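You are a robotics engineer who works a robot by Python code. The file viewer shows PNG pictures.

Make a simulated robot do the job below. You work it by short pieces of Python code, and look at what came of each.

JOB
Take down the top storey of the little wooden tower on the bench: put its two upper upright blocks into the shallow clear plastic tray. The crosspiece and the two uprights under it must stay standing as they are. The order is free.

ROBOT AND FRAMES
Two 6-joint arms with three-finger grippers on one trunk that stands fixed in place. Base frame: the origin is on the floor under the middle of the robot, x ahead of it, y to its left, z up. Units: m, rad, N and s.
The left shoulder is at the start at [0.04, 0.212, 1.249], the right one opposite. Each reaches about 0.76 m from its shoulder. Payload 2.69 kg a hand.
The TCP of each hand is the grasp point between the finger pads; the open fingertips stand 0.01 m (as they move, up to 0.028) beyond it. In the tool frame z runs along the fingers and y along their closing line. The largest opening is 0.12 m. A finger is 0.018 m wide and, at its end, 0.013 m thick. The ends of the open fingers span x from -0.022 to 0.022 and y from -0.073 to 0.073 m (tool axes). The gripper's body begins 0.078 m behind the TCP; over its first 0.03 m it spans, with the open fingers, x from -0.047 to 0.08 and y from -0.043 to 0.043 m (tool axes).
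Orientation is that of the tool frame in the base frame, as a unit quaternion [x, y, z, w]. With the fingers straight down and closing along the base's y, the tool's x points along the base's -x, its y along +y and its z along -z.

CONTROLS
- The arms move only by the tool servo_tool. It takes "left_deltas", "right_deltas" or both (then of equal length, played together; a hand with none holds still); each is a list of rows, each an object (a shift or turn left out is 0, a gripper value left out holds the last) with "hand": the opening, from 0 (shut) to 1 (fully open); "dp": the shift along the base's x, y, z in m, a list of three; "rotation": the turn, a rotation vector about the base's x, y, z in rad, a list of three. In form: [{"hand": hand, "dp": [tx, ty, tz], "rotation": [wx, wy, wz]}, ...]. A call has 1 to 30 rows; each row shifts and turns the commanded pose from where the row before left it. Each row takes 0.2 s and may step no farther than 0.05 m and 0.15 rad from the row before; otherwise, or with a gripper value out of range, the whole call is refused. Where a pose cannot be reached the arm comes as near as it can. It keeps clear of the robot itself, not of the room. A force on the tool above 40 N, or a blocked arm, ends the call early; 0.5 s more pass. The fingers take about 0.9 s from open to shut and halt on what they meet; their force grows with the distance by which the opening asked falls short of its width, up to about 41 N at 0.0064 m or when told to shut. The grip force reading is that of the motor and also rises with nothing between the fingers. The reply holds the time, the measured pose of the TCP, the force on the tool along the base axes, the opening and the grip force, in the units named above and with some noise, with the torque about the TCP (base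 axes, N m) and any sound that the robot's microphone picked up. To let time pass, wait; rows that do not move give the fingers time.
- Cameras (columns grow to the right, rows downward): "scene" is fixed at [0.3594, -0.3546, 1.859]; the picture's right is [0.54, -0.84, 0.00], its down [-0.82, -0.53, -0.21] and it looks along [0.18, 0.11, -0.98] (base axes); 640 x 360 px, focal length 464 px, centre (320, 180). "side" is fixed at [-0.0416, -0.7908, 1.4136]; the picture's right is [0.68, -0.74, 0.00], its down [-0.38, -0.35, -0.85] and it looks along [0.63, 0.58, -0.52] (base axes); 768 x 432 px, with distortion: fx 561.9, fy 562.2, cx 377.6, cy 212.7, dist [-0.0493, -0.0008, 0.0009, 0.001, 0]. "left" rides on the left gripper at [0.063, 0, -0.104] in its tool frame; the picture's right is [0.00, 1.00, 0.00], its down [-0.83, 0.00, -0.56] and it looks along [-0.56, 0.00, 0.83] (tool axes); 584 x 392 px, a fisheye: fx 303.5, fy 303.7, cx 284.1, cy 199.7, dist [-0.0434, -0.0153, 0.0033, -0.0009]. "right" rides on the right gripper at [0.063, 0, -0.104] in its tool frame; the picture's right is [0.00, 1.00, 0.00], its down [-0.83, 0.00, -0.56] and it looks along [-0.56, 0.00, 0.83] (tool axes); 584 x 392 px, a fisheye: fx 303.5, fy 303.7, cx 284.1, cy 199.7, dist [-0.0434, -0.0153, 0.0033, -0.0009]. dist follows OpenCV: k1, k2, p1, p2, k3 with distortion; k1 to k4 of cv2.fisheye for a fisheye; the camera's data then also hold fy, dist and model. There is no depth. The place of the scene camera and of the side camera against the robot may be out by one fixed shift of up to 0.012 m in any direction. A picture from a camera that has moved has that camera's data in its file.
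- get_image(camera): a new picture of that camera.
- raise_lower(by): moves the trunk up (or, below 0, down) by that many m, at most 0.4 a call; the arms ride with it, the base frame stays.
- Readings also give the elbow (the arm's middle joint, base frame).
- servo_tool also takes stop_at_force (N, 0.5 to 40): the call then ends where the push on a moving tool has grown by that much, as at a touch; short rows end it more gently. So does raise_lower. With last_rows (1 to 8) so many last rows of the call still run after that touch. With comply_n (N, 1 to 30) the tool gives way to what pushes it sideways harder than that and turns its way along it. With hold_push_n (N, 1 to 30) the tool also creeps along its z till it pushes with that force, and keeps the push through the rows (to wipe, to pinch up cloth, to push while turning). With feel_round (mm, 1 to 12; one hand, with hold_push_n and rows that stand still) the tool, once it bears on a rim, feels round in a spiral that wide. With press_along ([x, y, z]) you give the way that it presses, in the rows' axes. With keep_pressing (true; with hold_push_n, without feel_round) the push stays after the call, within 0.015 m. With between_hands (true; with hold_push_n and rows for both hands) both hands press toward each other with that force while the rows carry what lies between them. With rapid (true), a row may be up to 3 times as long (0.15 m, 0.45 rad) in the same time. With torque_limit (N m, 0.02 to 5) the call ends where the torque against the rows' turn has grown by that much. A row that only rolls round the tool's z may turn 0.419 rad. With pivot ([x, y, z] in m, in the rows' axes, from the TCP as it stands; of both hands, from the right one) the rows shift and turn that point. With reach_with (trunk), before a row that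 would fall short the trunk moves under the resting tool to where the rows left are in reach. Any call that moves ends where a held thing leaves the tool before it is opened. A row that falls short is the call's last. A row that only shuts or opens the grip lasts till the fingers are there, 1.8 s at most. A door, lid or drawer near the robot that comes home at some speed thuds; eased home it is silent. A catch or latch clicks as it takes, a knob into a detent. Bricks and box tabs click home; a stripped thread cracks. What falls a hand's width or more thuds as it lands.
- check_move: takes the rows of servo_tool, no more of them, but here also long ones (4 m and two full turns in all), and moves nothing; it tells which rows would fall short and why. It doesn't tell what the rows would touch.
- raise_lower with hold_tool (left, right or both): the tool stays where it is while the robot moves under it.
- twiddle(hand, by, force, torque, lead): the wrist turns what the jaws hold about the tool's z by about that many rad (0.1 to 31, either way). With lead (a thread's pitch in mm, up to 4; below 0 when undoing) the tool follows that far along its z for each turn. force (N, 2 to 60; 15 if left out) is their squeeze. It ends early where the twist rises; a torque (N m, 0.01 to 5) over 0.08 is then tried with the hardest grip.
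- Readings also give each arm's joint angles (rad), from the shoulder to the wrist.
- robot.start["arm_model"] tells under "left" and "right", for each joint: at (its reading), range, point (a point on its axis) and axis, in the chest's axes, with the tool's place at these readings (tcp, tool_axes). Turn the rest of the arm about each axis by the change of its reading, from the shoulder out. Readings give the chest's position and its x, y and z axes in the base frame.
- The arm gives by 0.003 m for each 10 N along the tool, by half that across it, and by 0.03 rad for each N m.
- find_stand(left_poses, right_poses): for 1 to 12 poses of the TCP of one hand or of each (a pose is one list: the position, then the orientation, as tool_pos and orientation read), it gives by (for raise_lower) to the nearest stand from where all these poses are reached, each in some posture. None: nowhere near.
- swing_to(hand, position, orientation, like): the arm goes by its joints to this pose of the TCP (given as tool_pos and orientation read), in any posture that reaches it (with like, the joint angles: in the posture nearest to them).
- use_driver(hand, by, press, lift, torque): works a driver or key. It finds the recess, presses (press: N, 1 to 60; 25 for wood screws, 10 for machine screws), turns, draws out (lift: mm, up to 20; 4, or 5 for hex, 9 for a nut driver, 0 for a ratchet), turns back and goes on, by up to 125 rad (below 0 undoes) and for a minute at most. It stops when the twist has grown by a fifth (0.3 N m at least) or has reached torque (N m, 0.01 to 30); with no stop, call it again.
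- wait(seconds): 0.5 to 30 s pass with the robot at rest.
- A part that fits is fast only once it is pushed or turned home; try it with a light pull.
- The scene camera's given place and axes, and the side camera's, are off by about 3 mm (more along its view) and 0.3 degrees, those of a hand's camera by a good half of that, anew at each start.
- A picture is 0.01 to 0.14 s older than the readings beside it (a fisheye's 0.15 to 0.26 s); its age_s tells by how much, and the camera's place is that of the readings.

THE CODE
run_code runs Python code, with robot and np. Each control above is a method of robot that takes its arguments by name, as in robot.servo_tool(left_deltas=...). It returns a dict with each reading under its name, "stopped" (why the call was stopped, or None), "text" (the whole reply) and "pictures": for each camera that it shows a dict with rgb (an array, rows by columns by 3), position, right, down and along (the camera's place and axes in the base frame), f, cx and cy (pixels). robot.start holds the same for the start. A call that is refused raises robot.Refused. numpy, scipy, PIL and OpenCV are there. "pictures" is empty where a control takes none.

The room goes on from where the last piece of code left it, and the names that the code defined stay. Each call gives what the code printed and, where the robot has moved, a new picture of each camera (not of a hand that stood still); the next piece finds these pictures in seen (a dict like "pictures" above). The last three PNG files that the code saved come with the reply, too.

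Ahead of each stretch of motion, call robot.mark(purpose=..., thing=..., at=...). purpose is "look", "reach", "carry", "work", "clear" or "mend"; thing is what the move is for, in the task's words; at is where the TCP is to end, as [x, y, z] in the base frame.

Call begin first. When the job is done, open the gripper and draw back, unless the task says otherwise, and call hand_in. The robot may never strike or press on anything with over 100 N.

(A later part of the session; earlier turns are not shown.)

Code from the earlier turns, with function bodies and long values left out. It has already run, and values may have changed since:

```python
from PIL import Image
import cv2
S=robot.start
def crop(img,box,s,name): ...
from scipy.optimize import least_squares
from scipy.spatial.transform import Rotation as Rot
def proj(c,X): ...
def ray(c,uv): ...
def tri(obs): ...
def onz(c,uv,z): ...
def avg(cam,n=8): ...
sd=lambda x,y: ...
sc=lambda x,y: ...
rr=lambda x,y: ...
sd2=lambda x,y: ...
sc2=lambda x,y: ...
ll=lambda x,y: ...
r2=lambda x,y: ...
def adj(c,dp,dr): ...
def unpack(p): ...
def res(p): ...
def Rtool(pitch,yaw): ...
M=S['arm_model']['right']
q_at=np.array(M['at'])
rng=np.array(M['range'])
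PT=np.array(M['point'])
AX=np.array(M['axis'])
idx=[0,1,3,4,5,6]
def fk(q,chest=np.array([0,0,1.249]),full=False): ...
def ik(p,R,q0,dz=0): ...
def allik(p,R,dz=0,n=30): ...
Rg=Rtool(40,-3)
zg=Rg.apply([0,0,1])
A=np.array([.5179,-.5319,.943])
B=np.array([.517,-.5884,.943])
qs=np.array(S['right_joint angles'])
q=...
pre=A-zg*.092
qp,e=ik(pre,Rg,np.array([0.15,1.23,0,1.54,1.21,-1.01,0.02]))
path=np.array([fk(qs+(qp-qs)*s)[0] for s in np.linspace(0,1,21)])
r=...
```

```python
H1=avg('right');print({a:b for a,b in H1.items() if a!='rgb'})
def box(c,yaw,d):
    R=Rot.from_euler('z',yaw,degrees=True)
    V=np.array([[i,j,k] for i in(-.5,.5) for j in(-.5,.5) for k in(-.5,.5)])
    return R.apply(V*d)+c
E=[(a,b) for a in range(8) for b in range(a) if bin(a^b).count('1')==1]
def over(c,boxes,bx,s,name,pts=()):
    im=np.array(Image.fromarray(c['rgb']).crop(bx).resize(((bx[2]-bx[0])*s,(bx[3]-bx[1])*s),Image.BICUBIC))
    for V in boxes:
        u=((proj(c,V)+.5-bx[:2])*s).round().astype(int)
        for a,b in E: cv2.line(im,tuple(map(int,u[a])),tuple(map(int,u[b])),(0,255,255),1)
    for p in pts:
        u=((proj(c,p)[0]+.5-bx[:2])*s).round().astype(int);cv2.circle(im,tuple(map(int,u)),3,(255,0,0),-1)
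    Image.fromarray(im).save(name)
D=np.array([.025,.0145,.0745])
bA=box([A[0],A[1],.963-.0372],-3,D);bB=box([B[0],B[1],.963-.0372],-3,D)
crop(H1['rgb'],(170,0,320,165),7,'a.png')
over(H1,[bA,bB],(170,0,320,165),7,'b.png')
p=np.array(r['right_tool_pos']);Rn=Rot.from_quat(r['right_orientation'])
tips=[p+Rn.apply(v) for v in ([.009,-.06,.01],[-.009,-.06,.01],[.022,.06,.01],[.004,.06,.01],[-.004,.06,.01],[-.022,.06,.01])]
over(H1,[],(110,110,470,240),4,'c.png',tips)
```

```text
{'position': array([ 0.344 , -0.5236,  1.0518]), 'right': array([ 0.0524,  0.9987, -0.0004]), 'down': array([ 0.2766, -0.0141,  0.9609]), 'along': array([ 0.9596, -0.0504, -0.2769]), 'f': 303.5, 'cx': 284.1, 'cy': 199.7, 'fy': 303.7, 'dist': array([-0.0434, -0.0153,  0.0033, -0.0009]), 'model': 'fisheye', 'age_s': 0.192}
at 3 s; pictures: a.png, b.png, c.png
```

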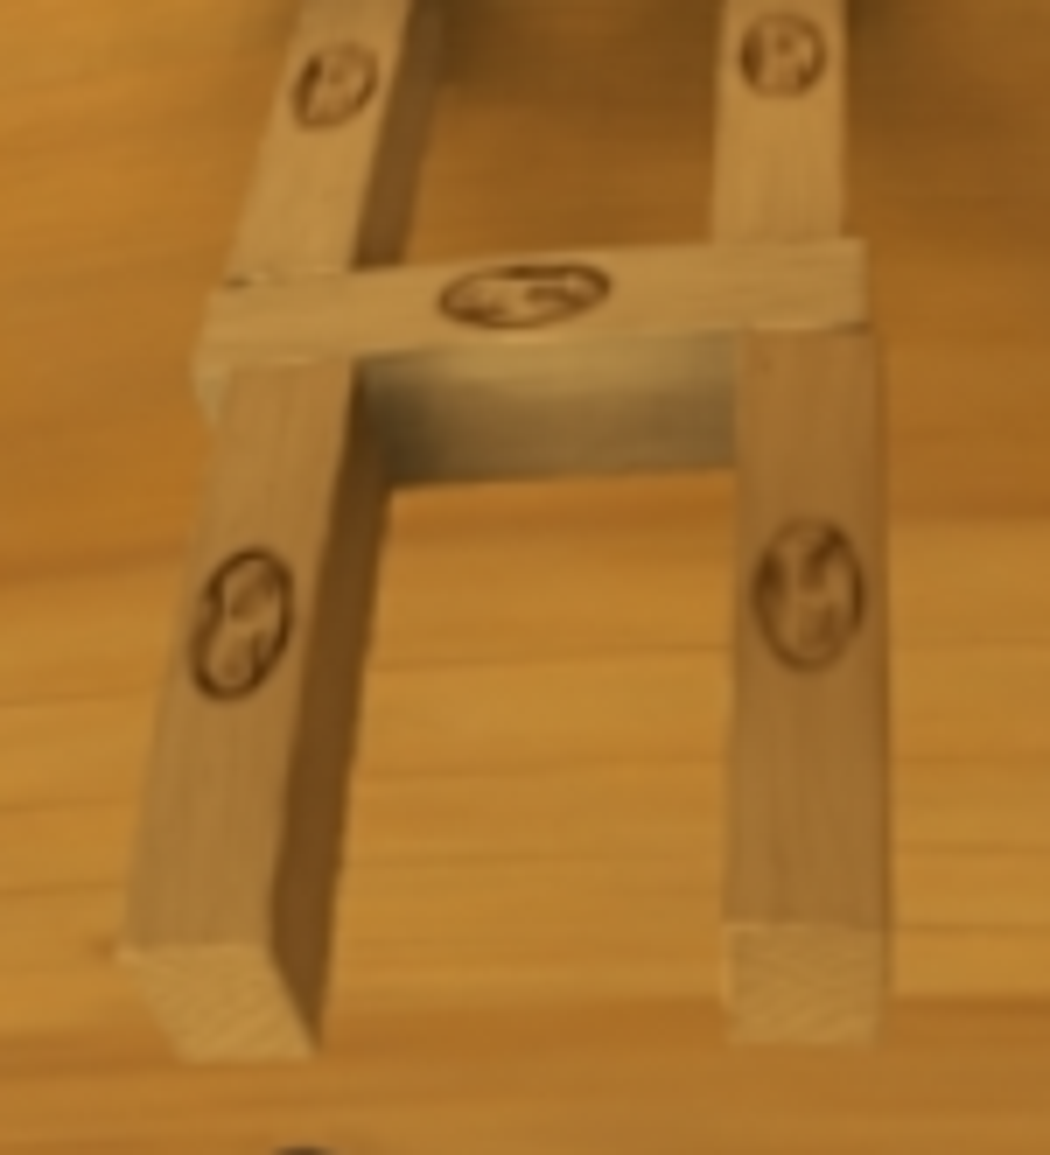

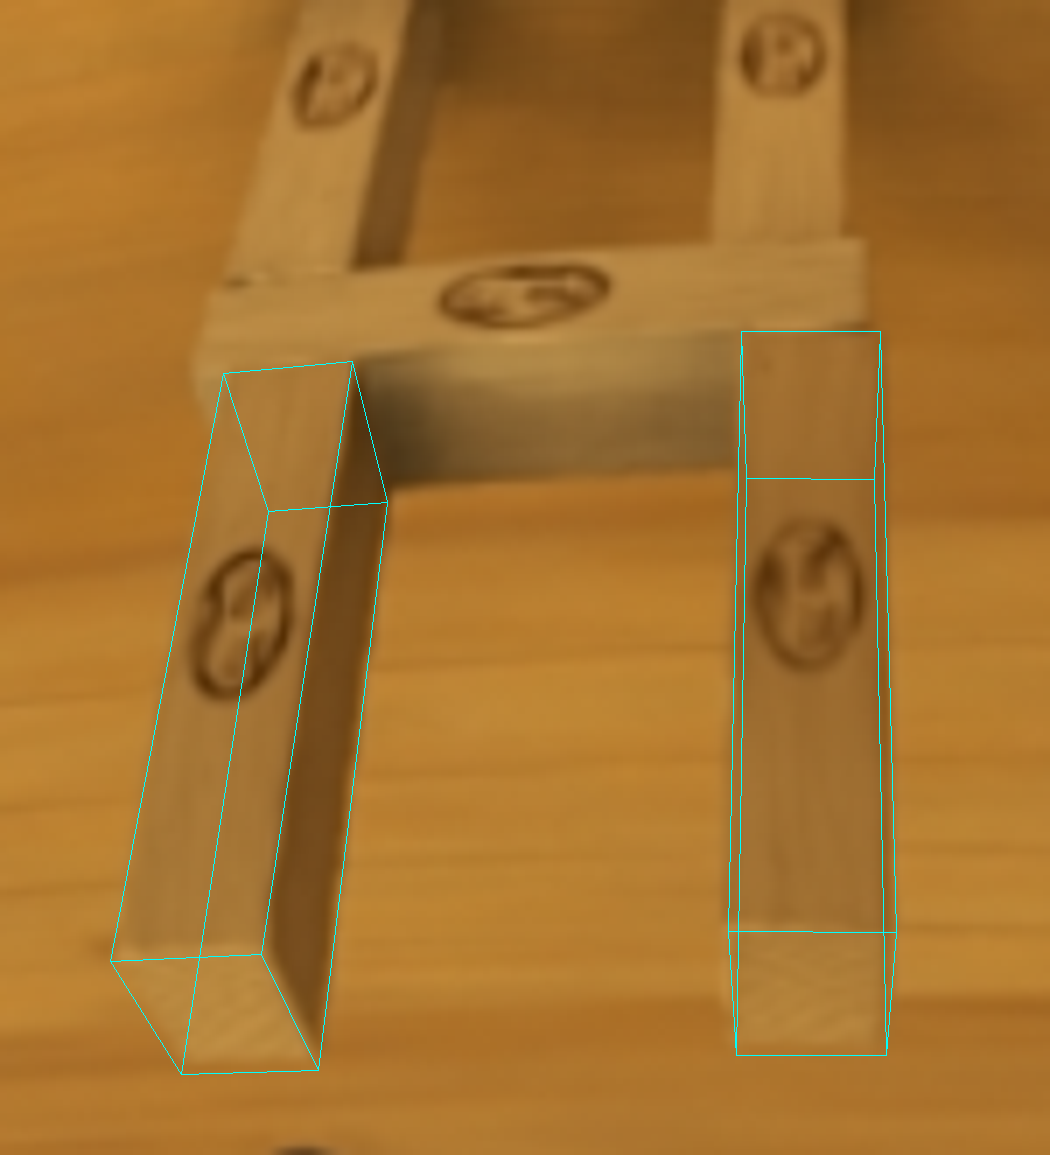

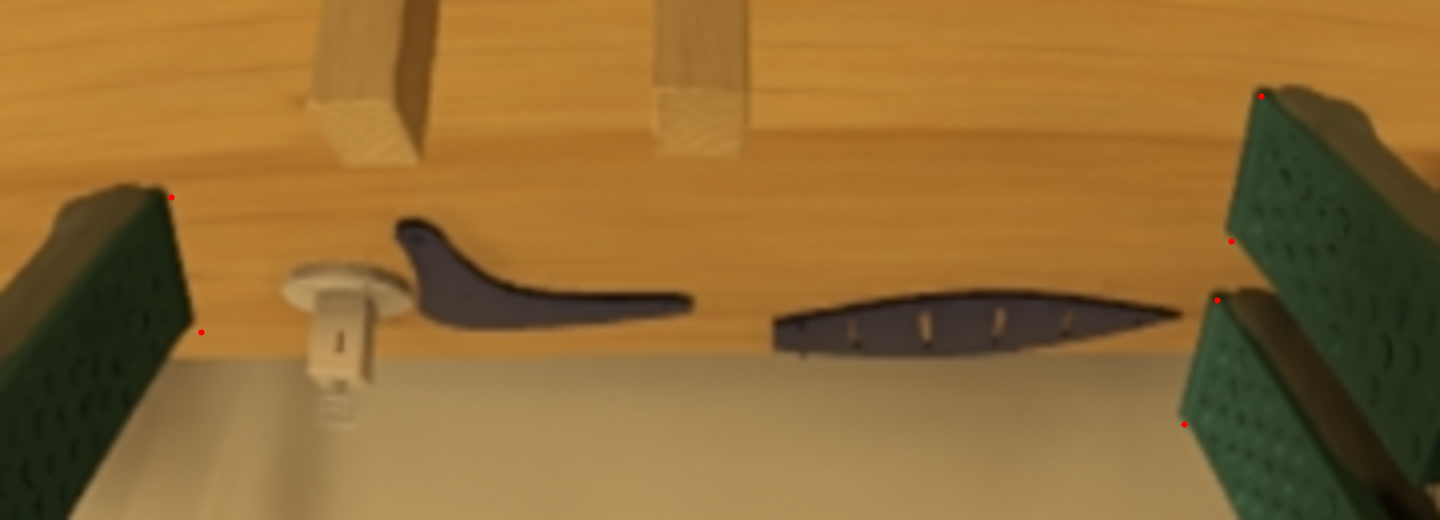

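```python
def pose(r): return np.array(r['right_tool_pos']),Rot.from_quat(r['right_orientation'])
def show(r):
    print('stopped',r['stopped'])
    for l in r['text'].split('\n'):
        if not l.startswith('left') and not l.startswith('chest axes'): print(l)
fl=lambda v:[float(x) for x in v]
p,Rn=pose(r)
gA=A-zg*.010
steps=np.array([2,4,5,5,6,7,9,10,10,9,7,5,3.]);steps/=steps.sum()
rows=[{'dp':fl((gA-p)*s),'hand':.038/.12} for s in steps]
ck=robot.check_move(right_deltas=rows);print(ck['text'])
assert 'would fall short' not in ck['text']
robot.mark(purpose='reach',thing='left upper upright block',at=fl(gA))
r=robot.servo_tool(right_deltas=rows);show(r);print(gA)
H2=avg('right',4)
over(H2,[],(170,40,400,330),4,'a.png')
crop(avg('side',4)['rgb'],(440,220,600,400),6,'b.png')
```

```text
every row is in reach
stopped None
time_s: 6.1
right_tool_pos: [0.5126, -0.5335, 0.9493]
right_orientation: [0.025, 0.939, -0.007, 0.343]
right_contact_force: [-0.5, 0.0, 0.3]
right_wrist_torque: [0.01, -0.01, -0.01]
right_gripper_width: 0.0375
right_finger_force: 0.0
right_joint angles: [0.457, 0.874, 0.0, 1.183, 0.958, -1.087, -0.274]
right_elbow: [0.1444, -0.4402, 1.0915]
right joints allow a turn about the tool's z of: [3.142, -2.618]
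trunk travel left (down, up): [-0.376, 0.121]
chest position: [0.0024, -0.0011, 1.2502]
[ 0.5115 -0.5316  0.9507]
at 6 s; pictures: scene, right, side, a.png, b.png
```

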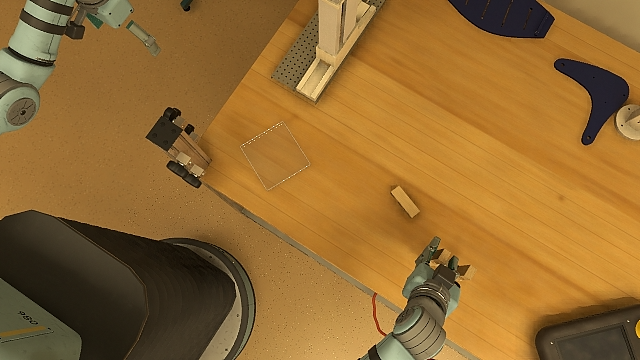

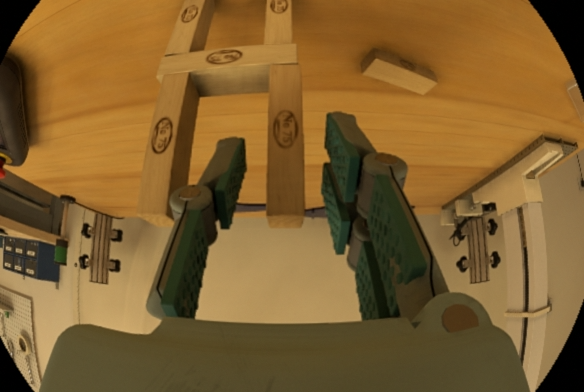

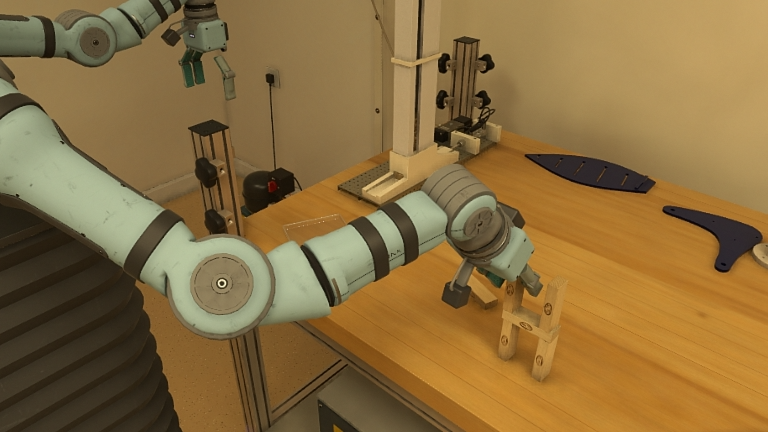

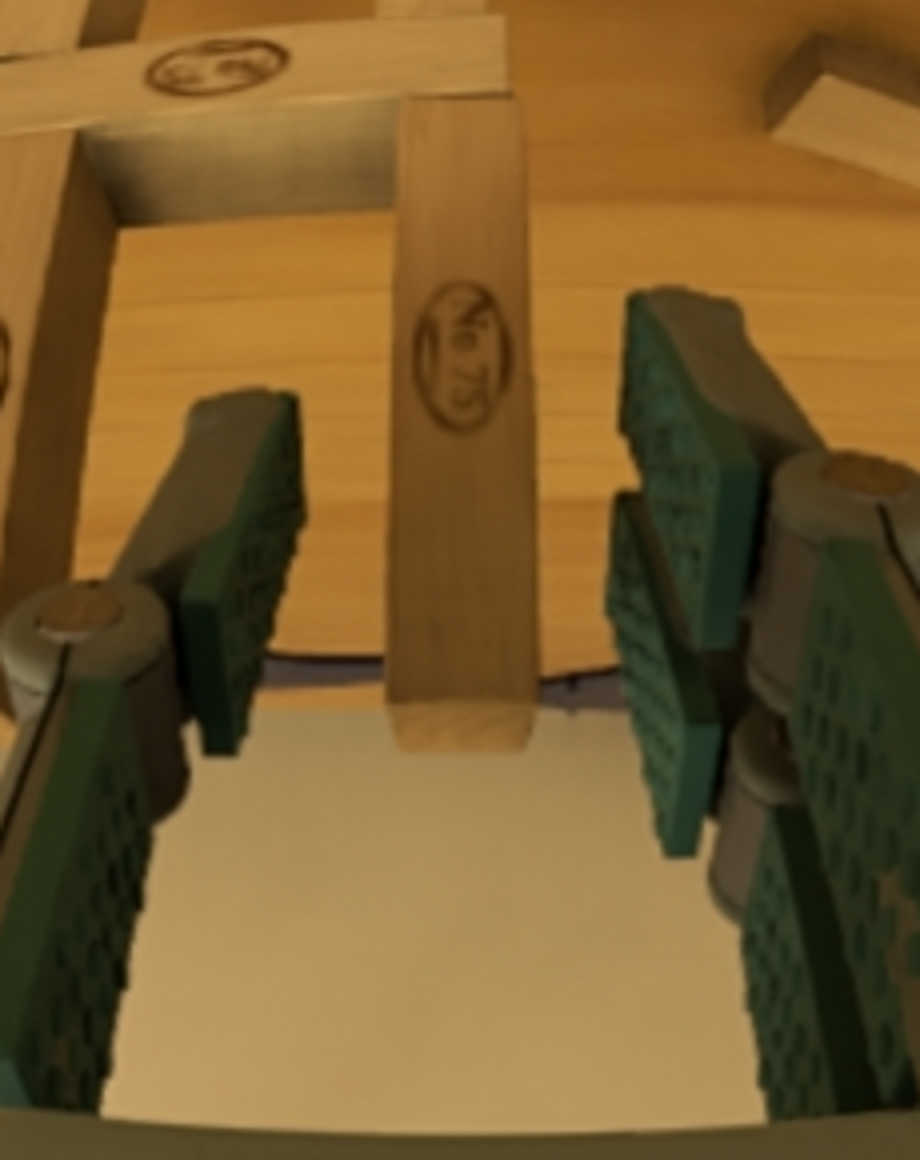

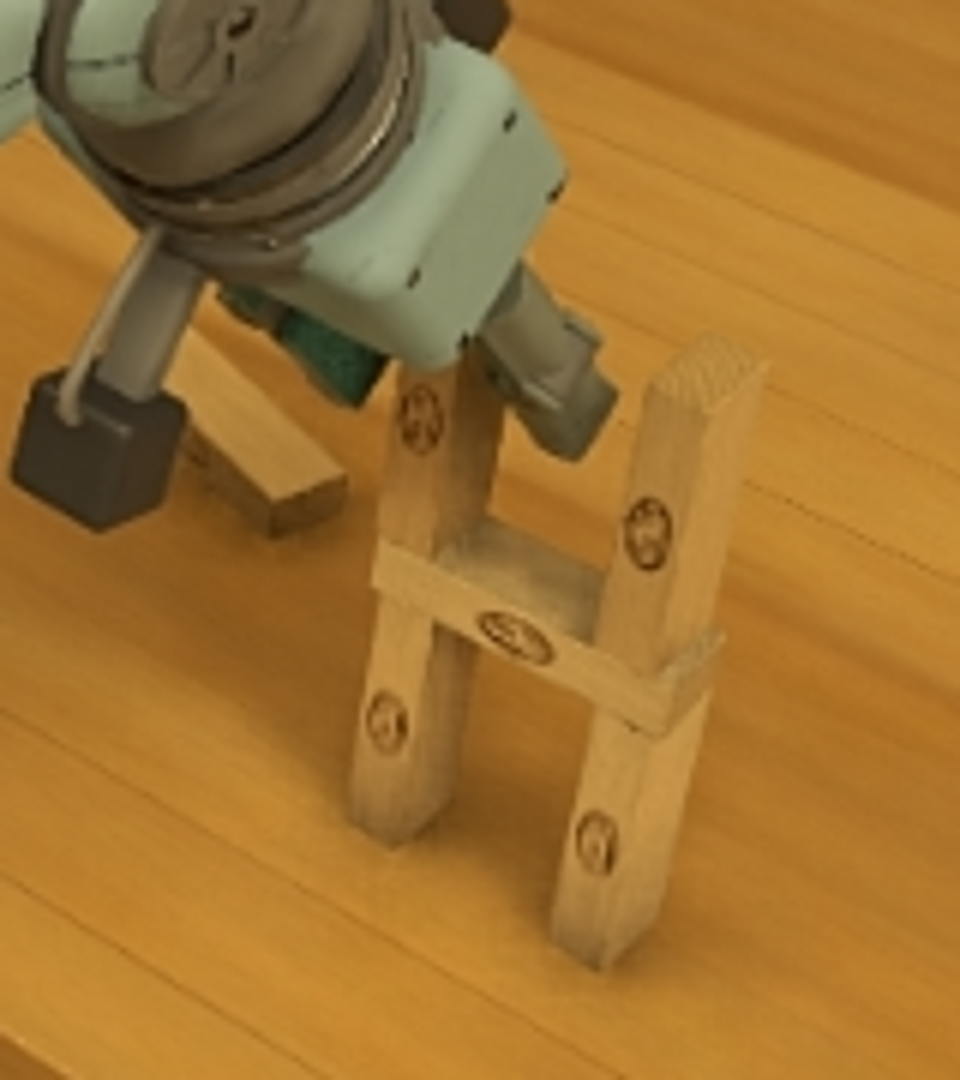

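```python
robot.mark(purpose='reach',thing='left upper upright block',at=fl(pose(r)[0]+[0,.0005,0]))
rows=[{'dp':[0,.0005,0],'hand':.028/.12},{'hand':.019/.12},{'hand':.0148/.12},{'hand':.009/.12}]
r=robot.servo_tool(right_deltas=rows);show(r)
H3=avg('right',4)
over(H3,[],(130,0,400,300),4,'a.png')
crop(avg('side',4)['rgb'],(440,220,600,400),6,'b.png')
```

```text
stopped None
time_s: 7.9
right_tool_pos: [0.5115, -0.5302, 0.9497]
right_orientation: [0.026, 0.94, -0.007, 0.341]
right_contact_force: [0.4, -0.1, 0.2]
right_mean force: [0.16, 0.01, -0.09]
right_wrist_torque: [0.01, -0.02, -0.03]
right_gripper_width: 0.015
right_finger_force: 34.7
right_joint angles: [0.454, 0.871, 0.0, 1.189, 0.955, -1.087, -0.269]
right_elbow: [0.1469, -0.4375, 1.0913]
right joints allow a turn about the tool's z of: [3.142, -2.618]
trunk travel left (down, up): [-0.376, 0.121]
chest position: [0.0023, -0.0011, 1.2502]
at 8 s; pictures: scene, right, side, a.png, b.png
```

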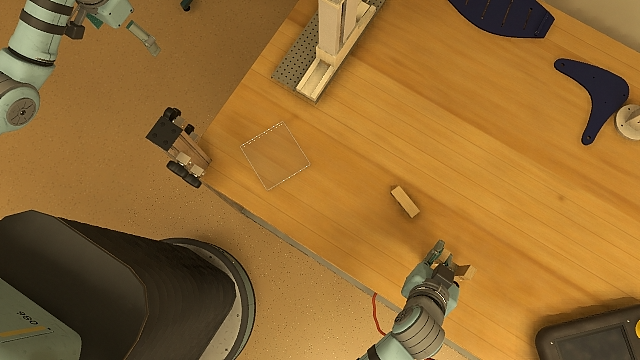

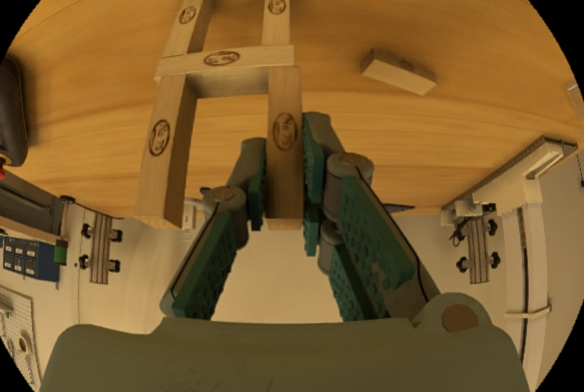

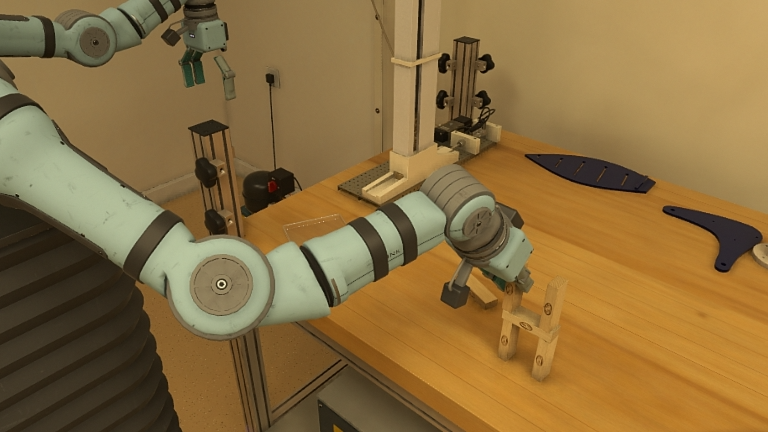

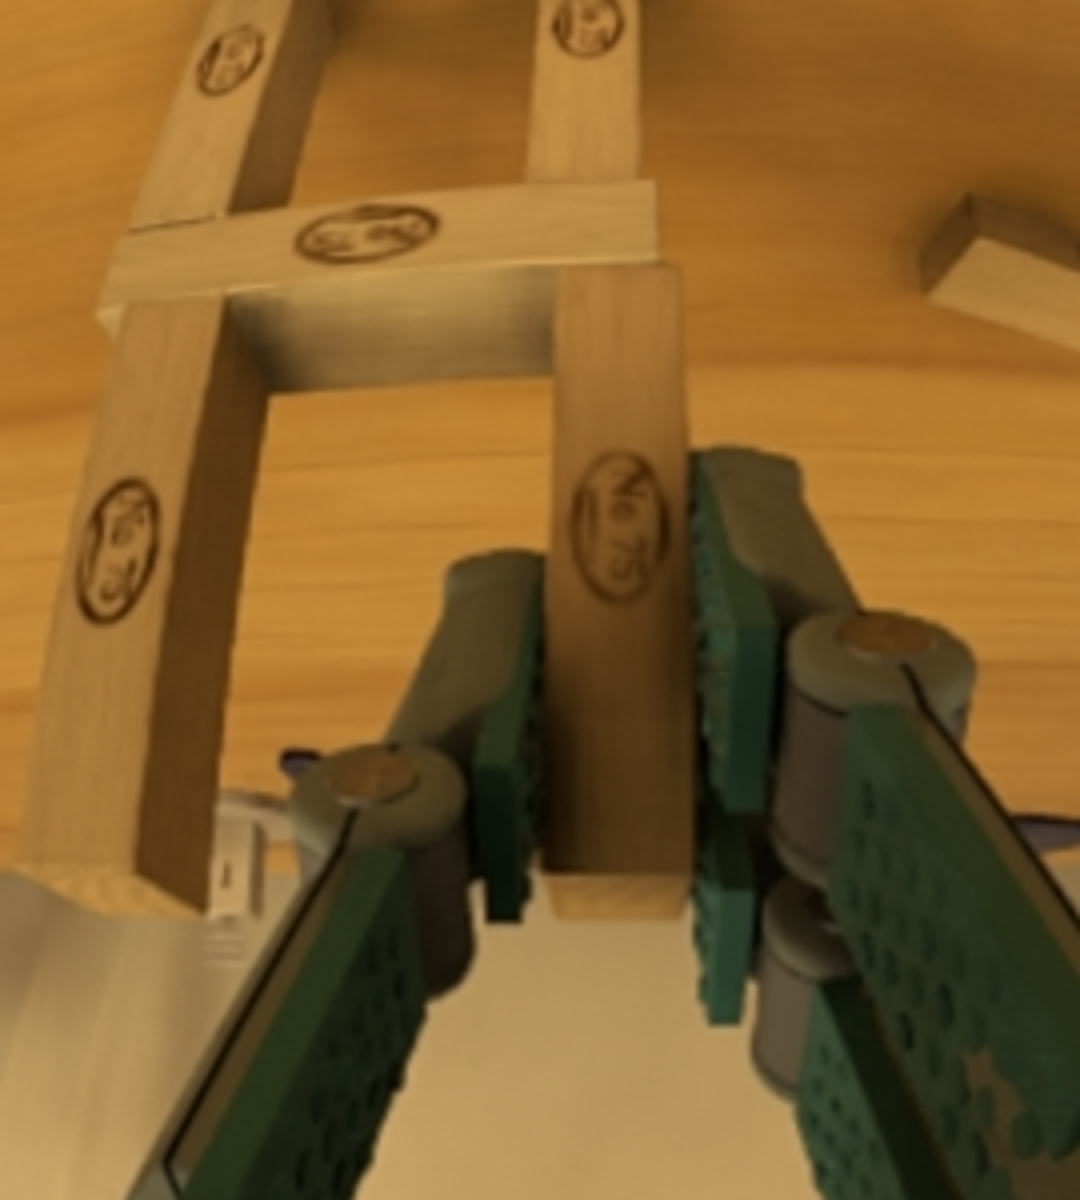

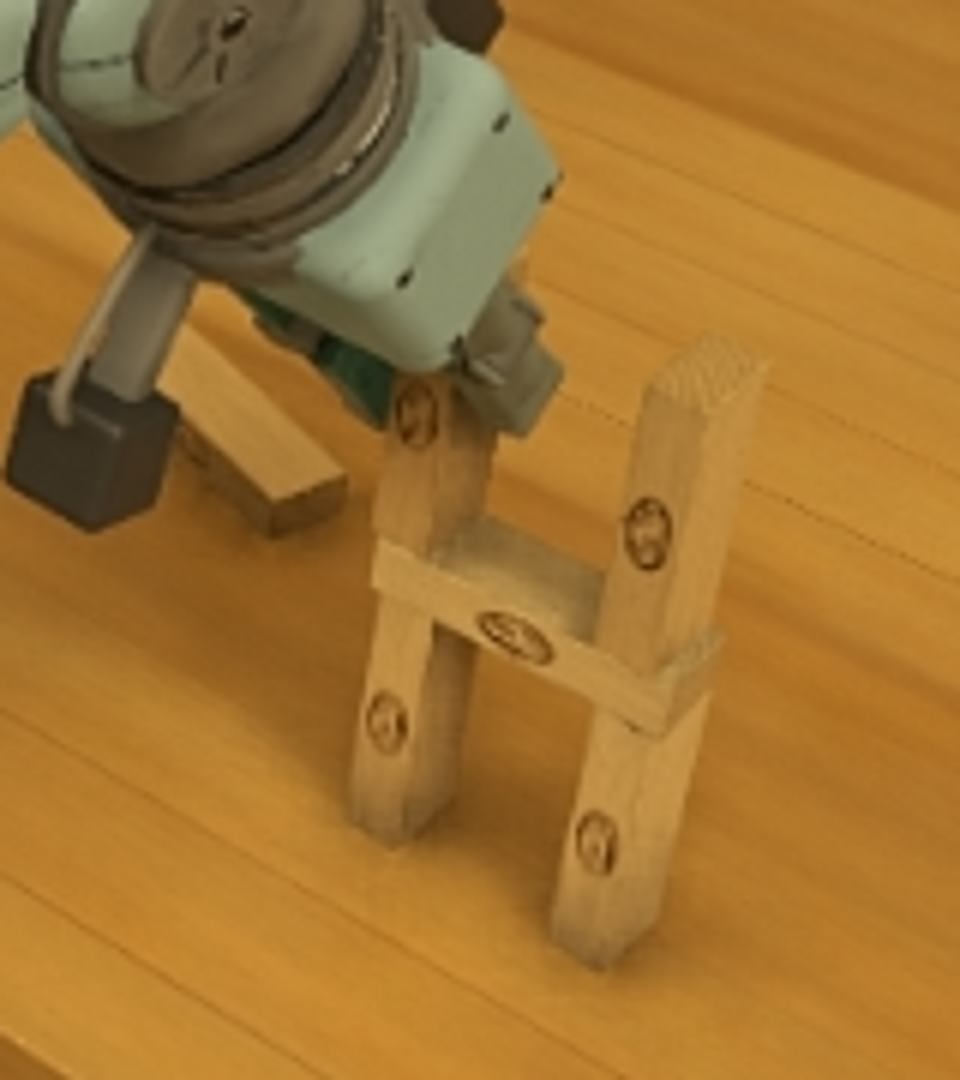

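```python
from scipy.interpolate import BSpline
def curve(ctrl,n,k=2):
    ctrl=np.array(ctrl,float);m=len(ctrl);k=min(k,m-1)
    t=np.r_[np.zeros(k),np.linspace(0,1,m-k+1),np.ones(k)]
    Q=BSpline(t,ctrl,k)(np.linspace(0,1,800));L=np.r_[0,np.cumsum(np.linalg.norm(np.diff(Q,axis=0),axis=1))]
    u=np.linspace(0,1,n+1);s=(1-np.cos(np.pi*u))/2
    return np.stack([np.interp(s*L[-1],L,Q[:,i]) for i in range(3)],1),s
def mkrows(ctrl,n,rot=(0,0,0),span=(.1,.9)):
    Q,s=curve(ctrl,n);w=np.clip((s-span[0])/(span[1]-span[0]),0,1);w=w*w*(3-2*w)
    return [{'dp':fl(Q[i+1]-Q[i]),'rotation':fl(np.array(rot)*(w[i+1]-w[i]))} for i in range(n)],Q
p=np.array([.5117,-.531,.9498])
Rp=Rtool(40,15);zp=Rp.apply([0,0,1]);yp=Rp.apply([0,1,0])
TC=np.array([.5363,-.1199,0])
T1=TC+.029*yp-zp*.01;T1[2]=.871
T2=TC-.029*yp-zp*.01;T2[2]=.871
up=np.array([0,0,1.])
rows,Q=mkrows([p,p+up*.018,p+up*.04+[0,.004,0],p+[0,.1,.04],T1+[0,-.1,.085],T1+up*.06,T1],22,rot=(0,0,np.radians(18)))
print(Q,max(np.linalg.norm(x['dp']) for x in rows))
ck=robot.check_move(right_deltas=rows);print(ck['text'])
assert 'would fall short' not in ck['text']
robot.mark(purpose='carry',thing='left upper upright block',at=fl(T1-up*.008))
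r=robot.servo_tool(right_deltas=rows);show(r);print(T1)
H4=avg('right',4)
over(H4,[],(130,0,440,260),4,'a.png')
crop(avg('side',4)['rgb'],(440,220,600,400),5,'b.png')
```

```text
[[ 0.5117 -0.531   0.9498]
 [ 0.5117 -0.531   0.9524]
 [ 0.5117 -0.5308  0.9603]
 [ 0.5117 -0.5298  0.9732]
 [ 0.5117 -0.52    0.9859]
 [ 0.5117 -0.4982  0.9893]
 [ 0.5117 -0.472   0.9897]
 [ 0.5122 -0.4425  0.9882]
 [ 0.5132 -0.4102  0.9853]
 [ 0.5144 -0.3759  0.9814]
 [ 0.5159 -0.3401  0.9768]
 [ 0.5175 -0.3036  0.9717]
 [ 0.5191 -0.2672  0.9663]
 [ 0.5205 -0.2316  0.9606]
 [ 0.5216 -0.1975  0.9547]
 [ 0.5224 -0.1657  0.9485]
 [ 0.5226 -0.137   0.9416]
 [ 0.5226 -0.1144  0.9287]
 [ 0.5226 -0.1014  0.911 ]
 [ 0.5226 -0.0958  0.8942]
 [ 0.5226 -0.094   0.8815]
 [ 0.5226 -0.0936  0.8736]
 [ 0.5226 -0.0936  0.871 ]] 0.03684913072911154
right hand would fall short: row 17, 18, 19, 20, 21 (row 17: the arm would meet the robot's body; short by 0.009 m and 0.0 rad; no clear posture reaches the last pose from here; it does with the tool turned by [0.087, 0.209, 0.122] rad about the base axes; with reach_with the robot looks for a place from which the rows are in reach)
Traceback (most recent call last):
  File "code11", line 21, in <module>
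    assert 'would fall short' not in ck['text']
           ^^^^^^^^^^^^^^^^^^^^^^^^^^^^^^^^^^^^
AssertionError
at 8 s; pictures: scene, side
```

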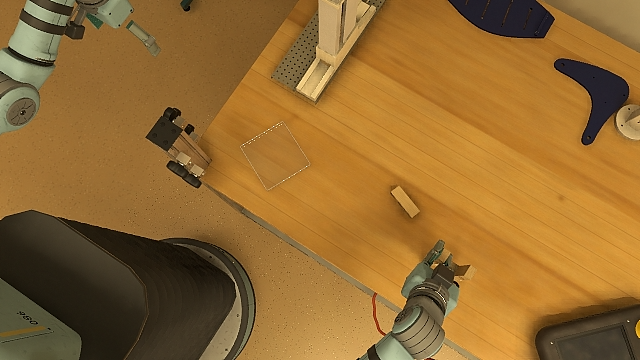

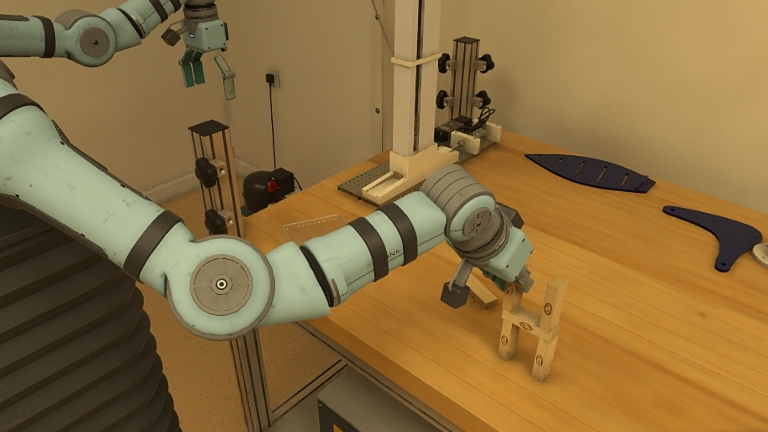

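```python
for yaw in (30,40,50,65):
    Rp=Rtool(40,yaw);zp=Rp.apply([0,0,1]);yp=Rp.apply([0,1,0])
    for s in (1,-1):
        T=TC+s*.029*yp-zp*.01;T[2]=.871
        rows,Q=mkrows([p,p+up*.018,p+up*.04+[0,.004,0],p+[0,.1,.04],T+[0,-.1,.085],T+up*.06,T],22,rot=(0,0,np.radians(yaw+3)),span=(.06,.98))
        rows+=[{'dp':[0,0,-.01]},{'dp':fl(-zp*.075)},{'dp':[0,-.1,.05]}]
        q,e=ik(T,Rp,np.array([.3,-.2,0,1.5,-.2,-1.1,0]))
        print(yaw,T,q.round(2),fk(q,full=True)[2][2],robot.check_move(right_deltas=rows)['text'][:150])
```

```text
30 [ 0.5162 -0.098   0.871 ] [ 0.33 -0.14  0.    1.59  0.2  -1.31 -0.51] [ 0.1598 -0.172   0.9831] every row is in reach
30 [ 0.5452 -0.1482  0.871 ] [ 0.43  0.02  0.    1.45  0.36 -1.27 -0.53] [ 0.1865 -0.218   0.9938] every row is in reach
40 [ 0.5127 -0.1018  0.871 ] [ 0.36 -0.06  0.    1.55  0.38 -1.36 -0.67] [ 0.1699 -0.1949  0.9855] every row is in reach
40 [ 0.55   -0.1462  0.871 ] [ 0.5   0.07  0.    1.33  0.51 -1.3  -0.72] [ 0.2035 -0.2318  1.0051] every row is in reach
50 [ 0.51   -0.1062  0.871 ] [ 0.41  0.01  0.    1.47  0.53 -1.42 -0.83] [ 0.1832 -0.2144  0.9919] every row is in reach
50 [ 0.5544 -0.1435  0.871 ] [ 0.58  0.1   0.    1.18  0.63 -1.33 -0.92] [ 0.2238 -0.2407  1.021 ] every row is in reach
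65 [ 0.5073 -0.1135  0.871 ] [ 0.52  0.08  0.    1.29  0.7  -1.5  -1.1 ] [ 0.209  -0.2348  1.0092] every row is in reach
65 [ 0.5599 -0.138   0.871 ] [ 0.76  0.12  0.    0.85  0.74 -1.37 -1.26] [ 0.2611 -0.2458  1.0577] every row is in reach
at 8 s; pictures: scene, side
```

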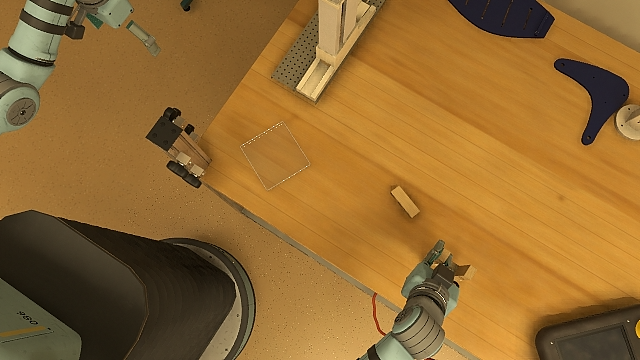

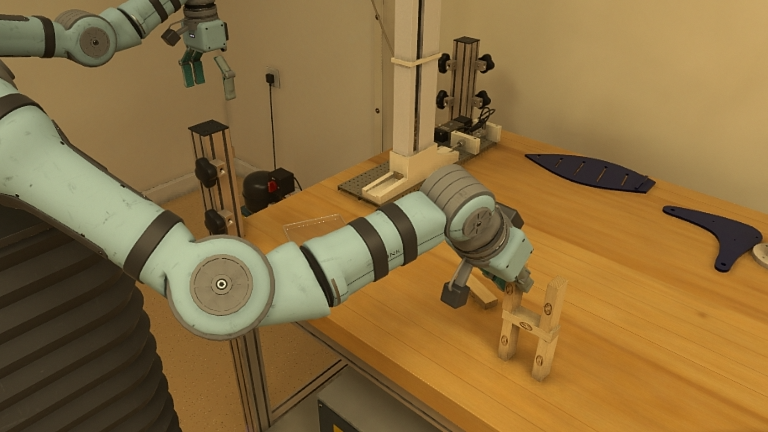

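```python
Rp=Rtool(40,35);zp=Rp.apply([0,0,1]);yp=Rp.apply([0,1,0])
T1=TC+.030*yp-zp*.01;T1[2]=.871
T2=TC-.030*yp-zp*.01;T2[2]=.871
rows,Q=mkrows([p,p+up*.018,p+up*.04+[0,.004,0],p+[0,.1,.04],T1+[0,-.1,.075],T1+up*.05,T1],22,rot=(0,0,np.radians(38)),span=(.08,.96))
ck=robot.check_move(right_deltas=rows);print(ck['text'])
assert 'would fall short' not in ck['text']
robot.mark(purpose='carry',thing='left upper upright block',at=fl(T1-up*.008))
r=robot.servo_tool(right_deltas=rows);show(r);print(T1)
H4=avg('right',4)
over(H4,[],(130,0,440,260),4,'a.png')
crop(avg('side',4)['rgb'],(440,220,600,400),5,'b.png')
crop(avg('side',4)['rgb'],(240,160,380,280),7,'c.png')
```

```text
every row is in reach
stopped None
time_s: 12.6
right_tool_pos: [0.513, -0.0989, 0.8723]
right_orientation: [-0.283, 0.896, 0.104, 0.325]
right_contact_force: [-0.2, -0.9, -0.4]
right_wrist_torque: [-0.04, 0.01, 0.01]
right_gripper_width: 0.015
right_finger_force: 34.6
right_joint angles: [0.342, -0.099, 0.0, 1.585, 0.291, -1.347, -0.586]
right_elbow: [0.164, -0.1859, 0.9838]
right joints allow a turn about the tool's z of: [3.491, -2.269]
trunk travel left (down, up): [-0.376, 0.121]
chest position: [0.0023, -0.001, 1.2502]
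[ 0.5138 -0.099   0.871 ]
at 13 s; pictures: scene, right, side, a.png, b.png, c.png
```

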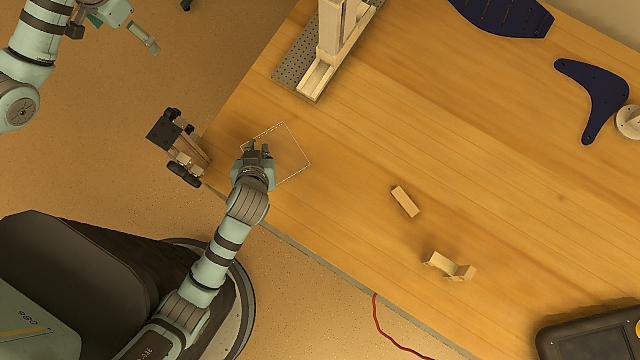

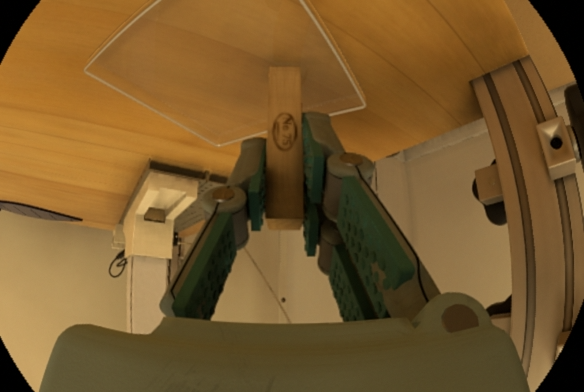

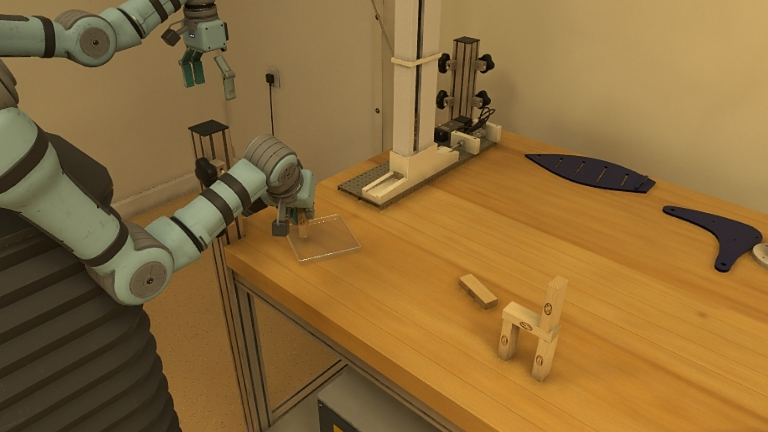

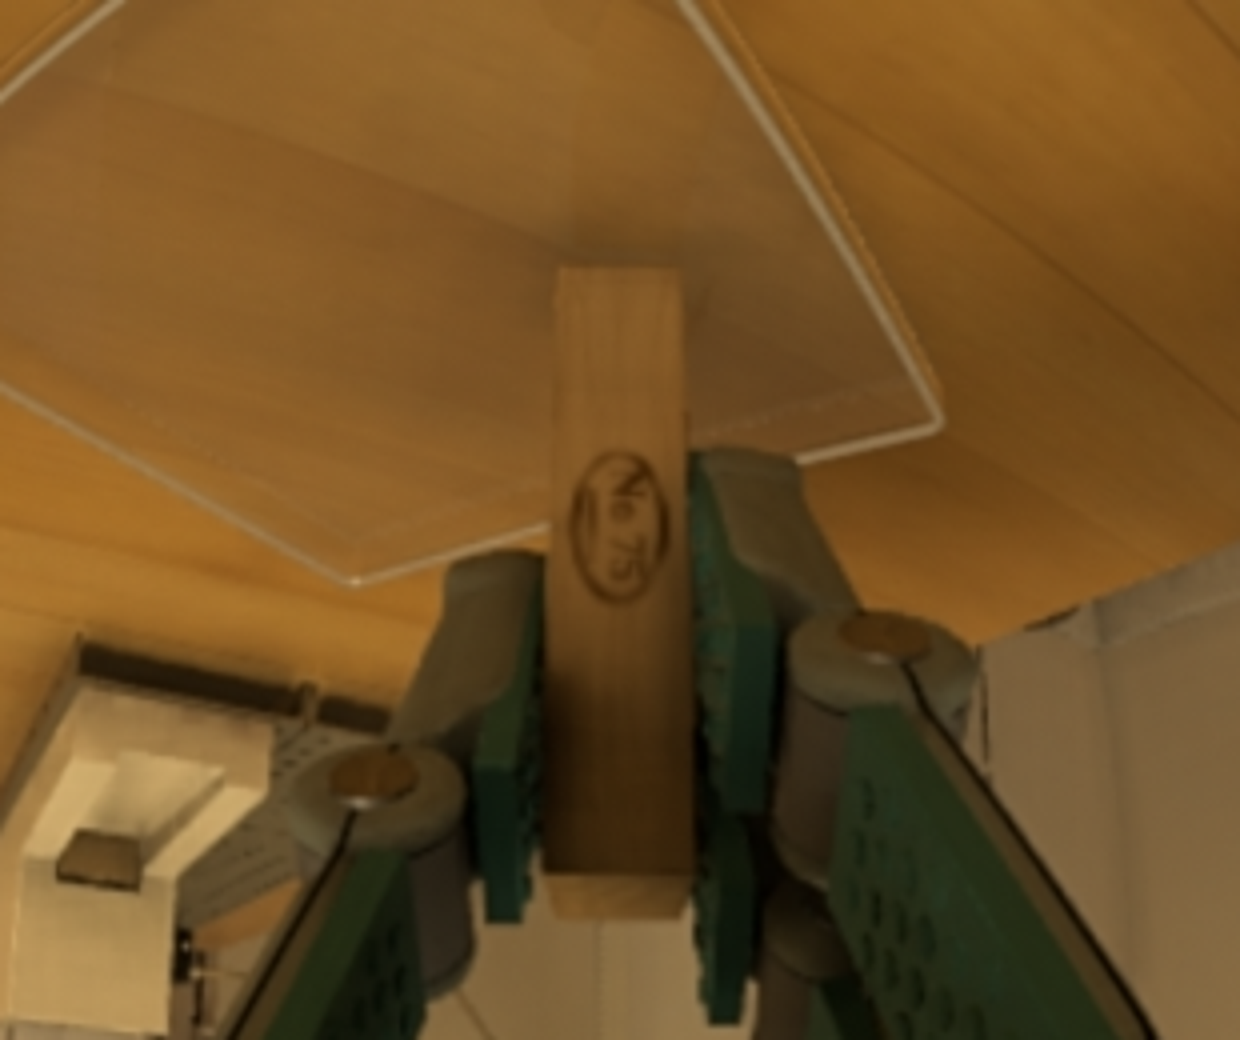

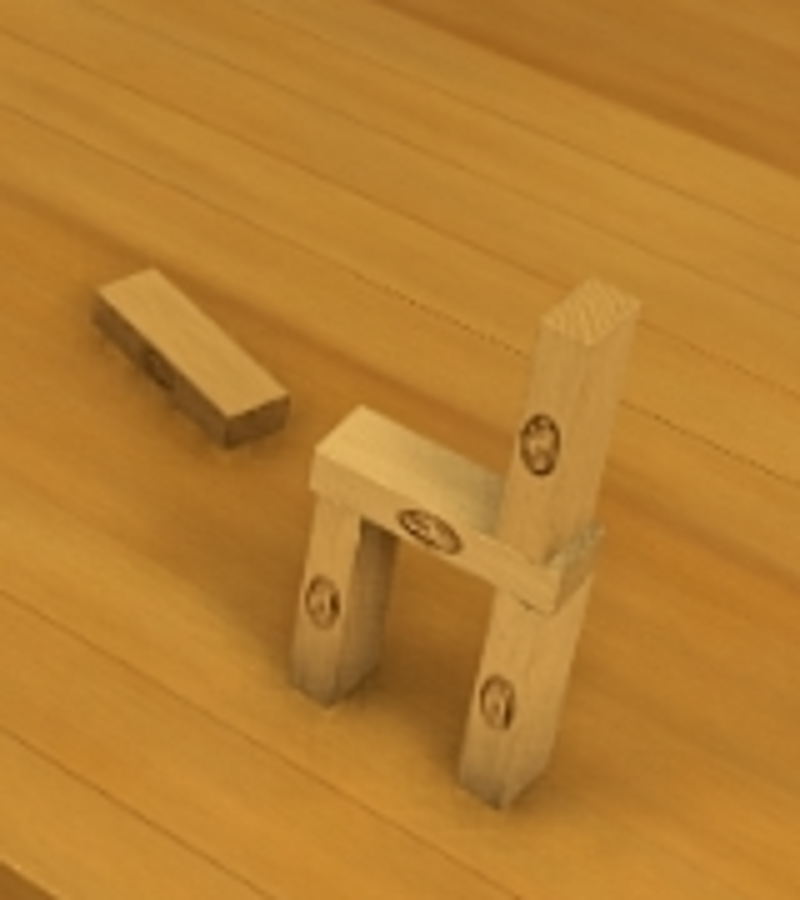

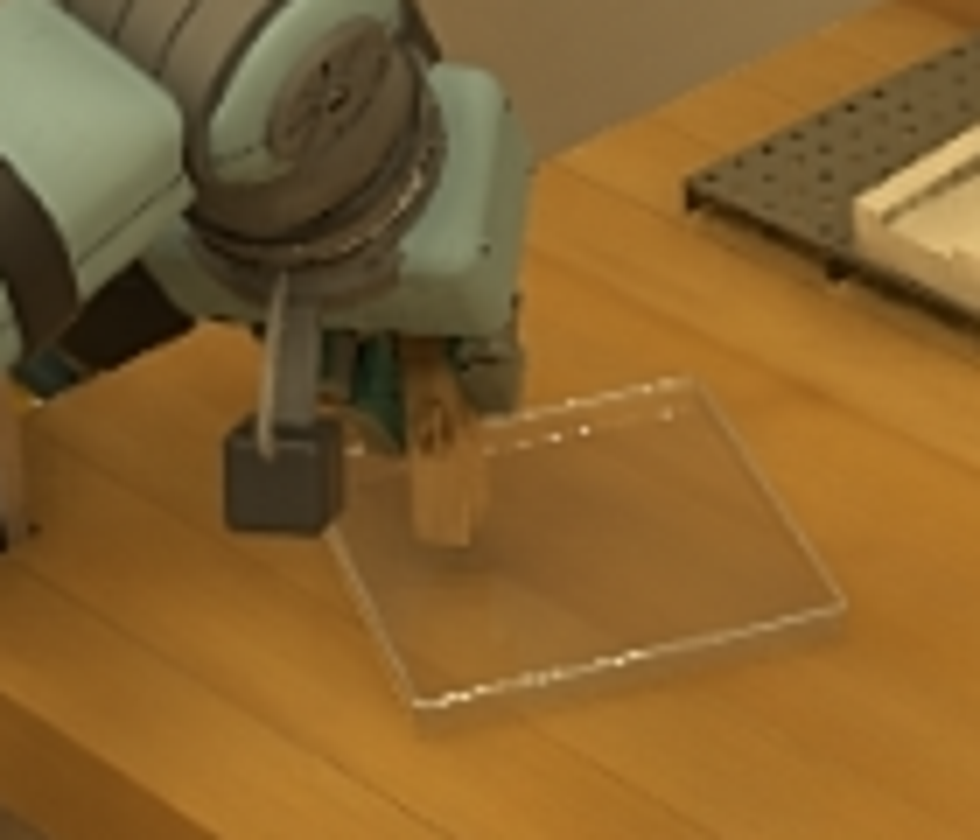

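```python
robot.mark(purpose='carry',thing='left upper upright block',at=fl(T1-up*.009))
rows=[{'dp':[0,0,-d]} for d in (.003,.003,.0015,.001,.001,.001,.001,.001,.001,.001)]
r=robot.servo_tool(right_deltas=rows,stop_at_force=2.5);show(r)
H5=avg('right',4);print(H5['position']-H4['position'])
over(H5,[],(130,0,440,260),4,'a.png')
crop(avg('side',4)['rgb'],(240,160,380,280),7,'c.png')
```

```text
stopped stopped in row 7 (right hand): the force on the tool changed by as much as was asked; the commanded pose now lies on the row's line, as far along as the tool got
time_s: 14.6
right_tool_pos: [0.5131, -0.1002, 0.8638]
right_orientation: [-0.283, 0.896, 0.104, 0.325]
right_contact_force: [0.1, -0.8, 1.2]
right_wrist_torque: [0.03, -0.01, -0.03]
right_gripper_width: 0.015
right_finger_force: 35.3
right_joint angles: [0.335, -0.096, 0.0, 1.557, 0.297, -1.312, -0.597]
right_elbow: [0.1635, -0.1851, 0.9822]
right joints allow a turn about the tool's z of: [3.491, -2.269]
trunk travel left (down, up): [-0.377, 0.12]
chest position: [0.0022, -0.0009, 1.2502]
stopped in row 7 (right hand): the force on the tool changed by as much as was asked; the commanded pose now lies on the row's line, as far along as the tool got
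[-0.0021 -0.0007 -0.0092]
at 15 s; pictures: scene, right, side, a.png, c.png
```

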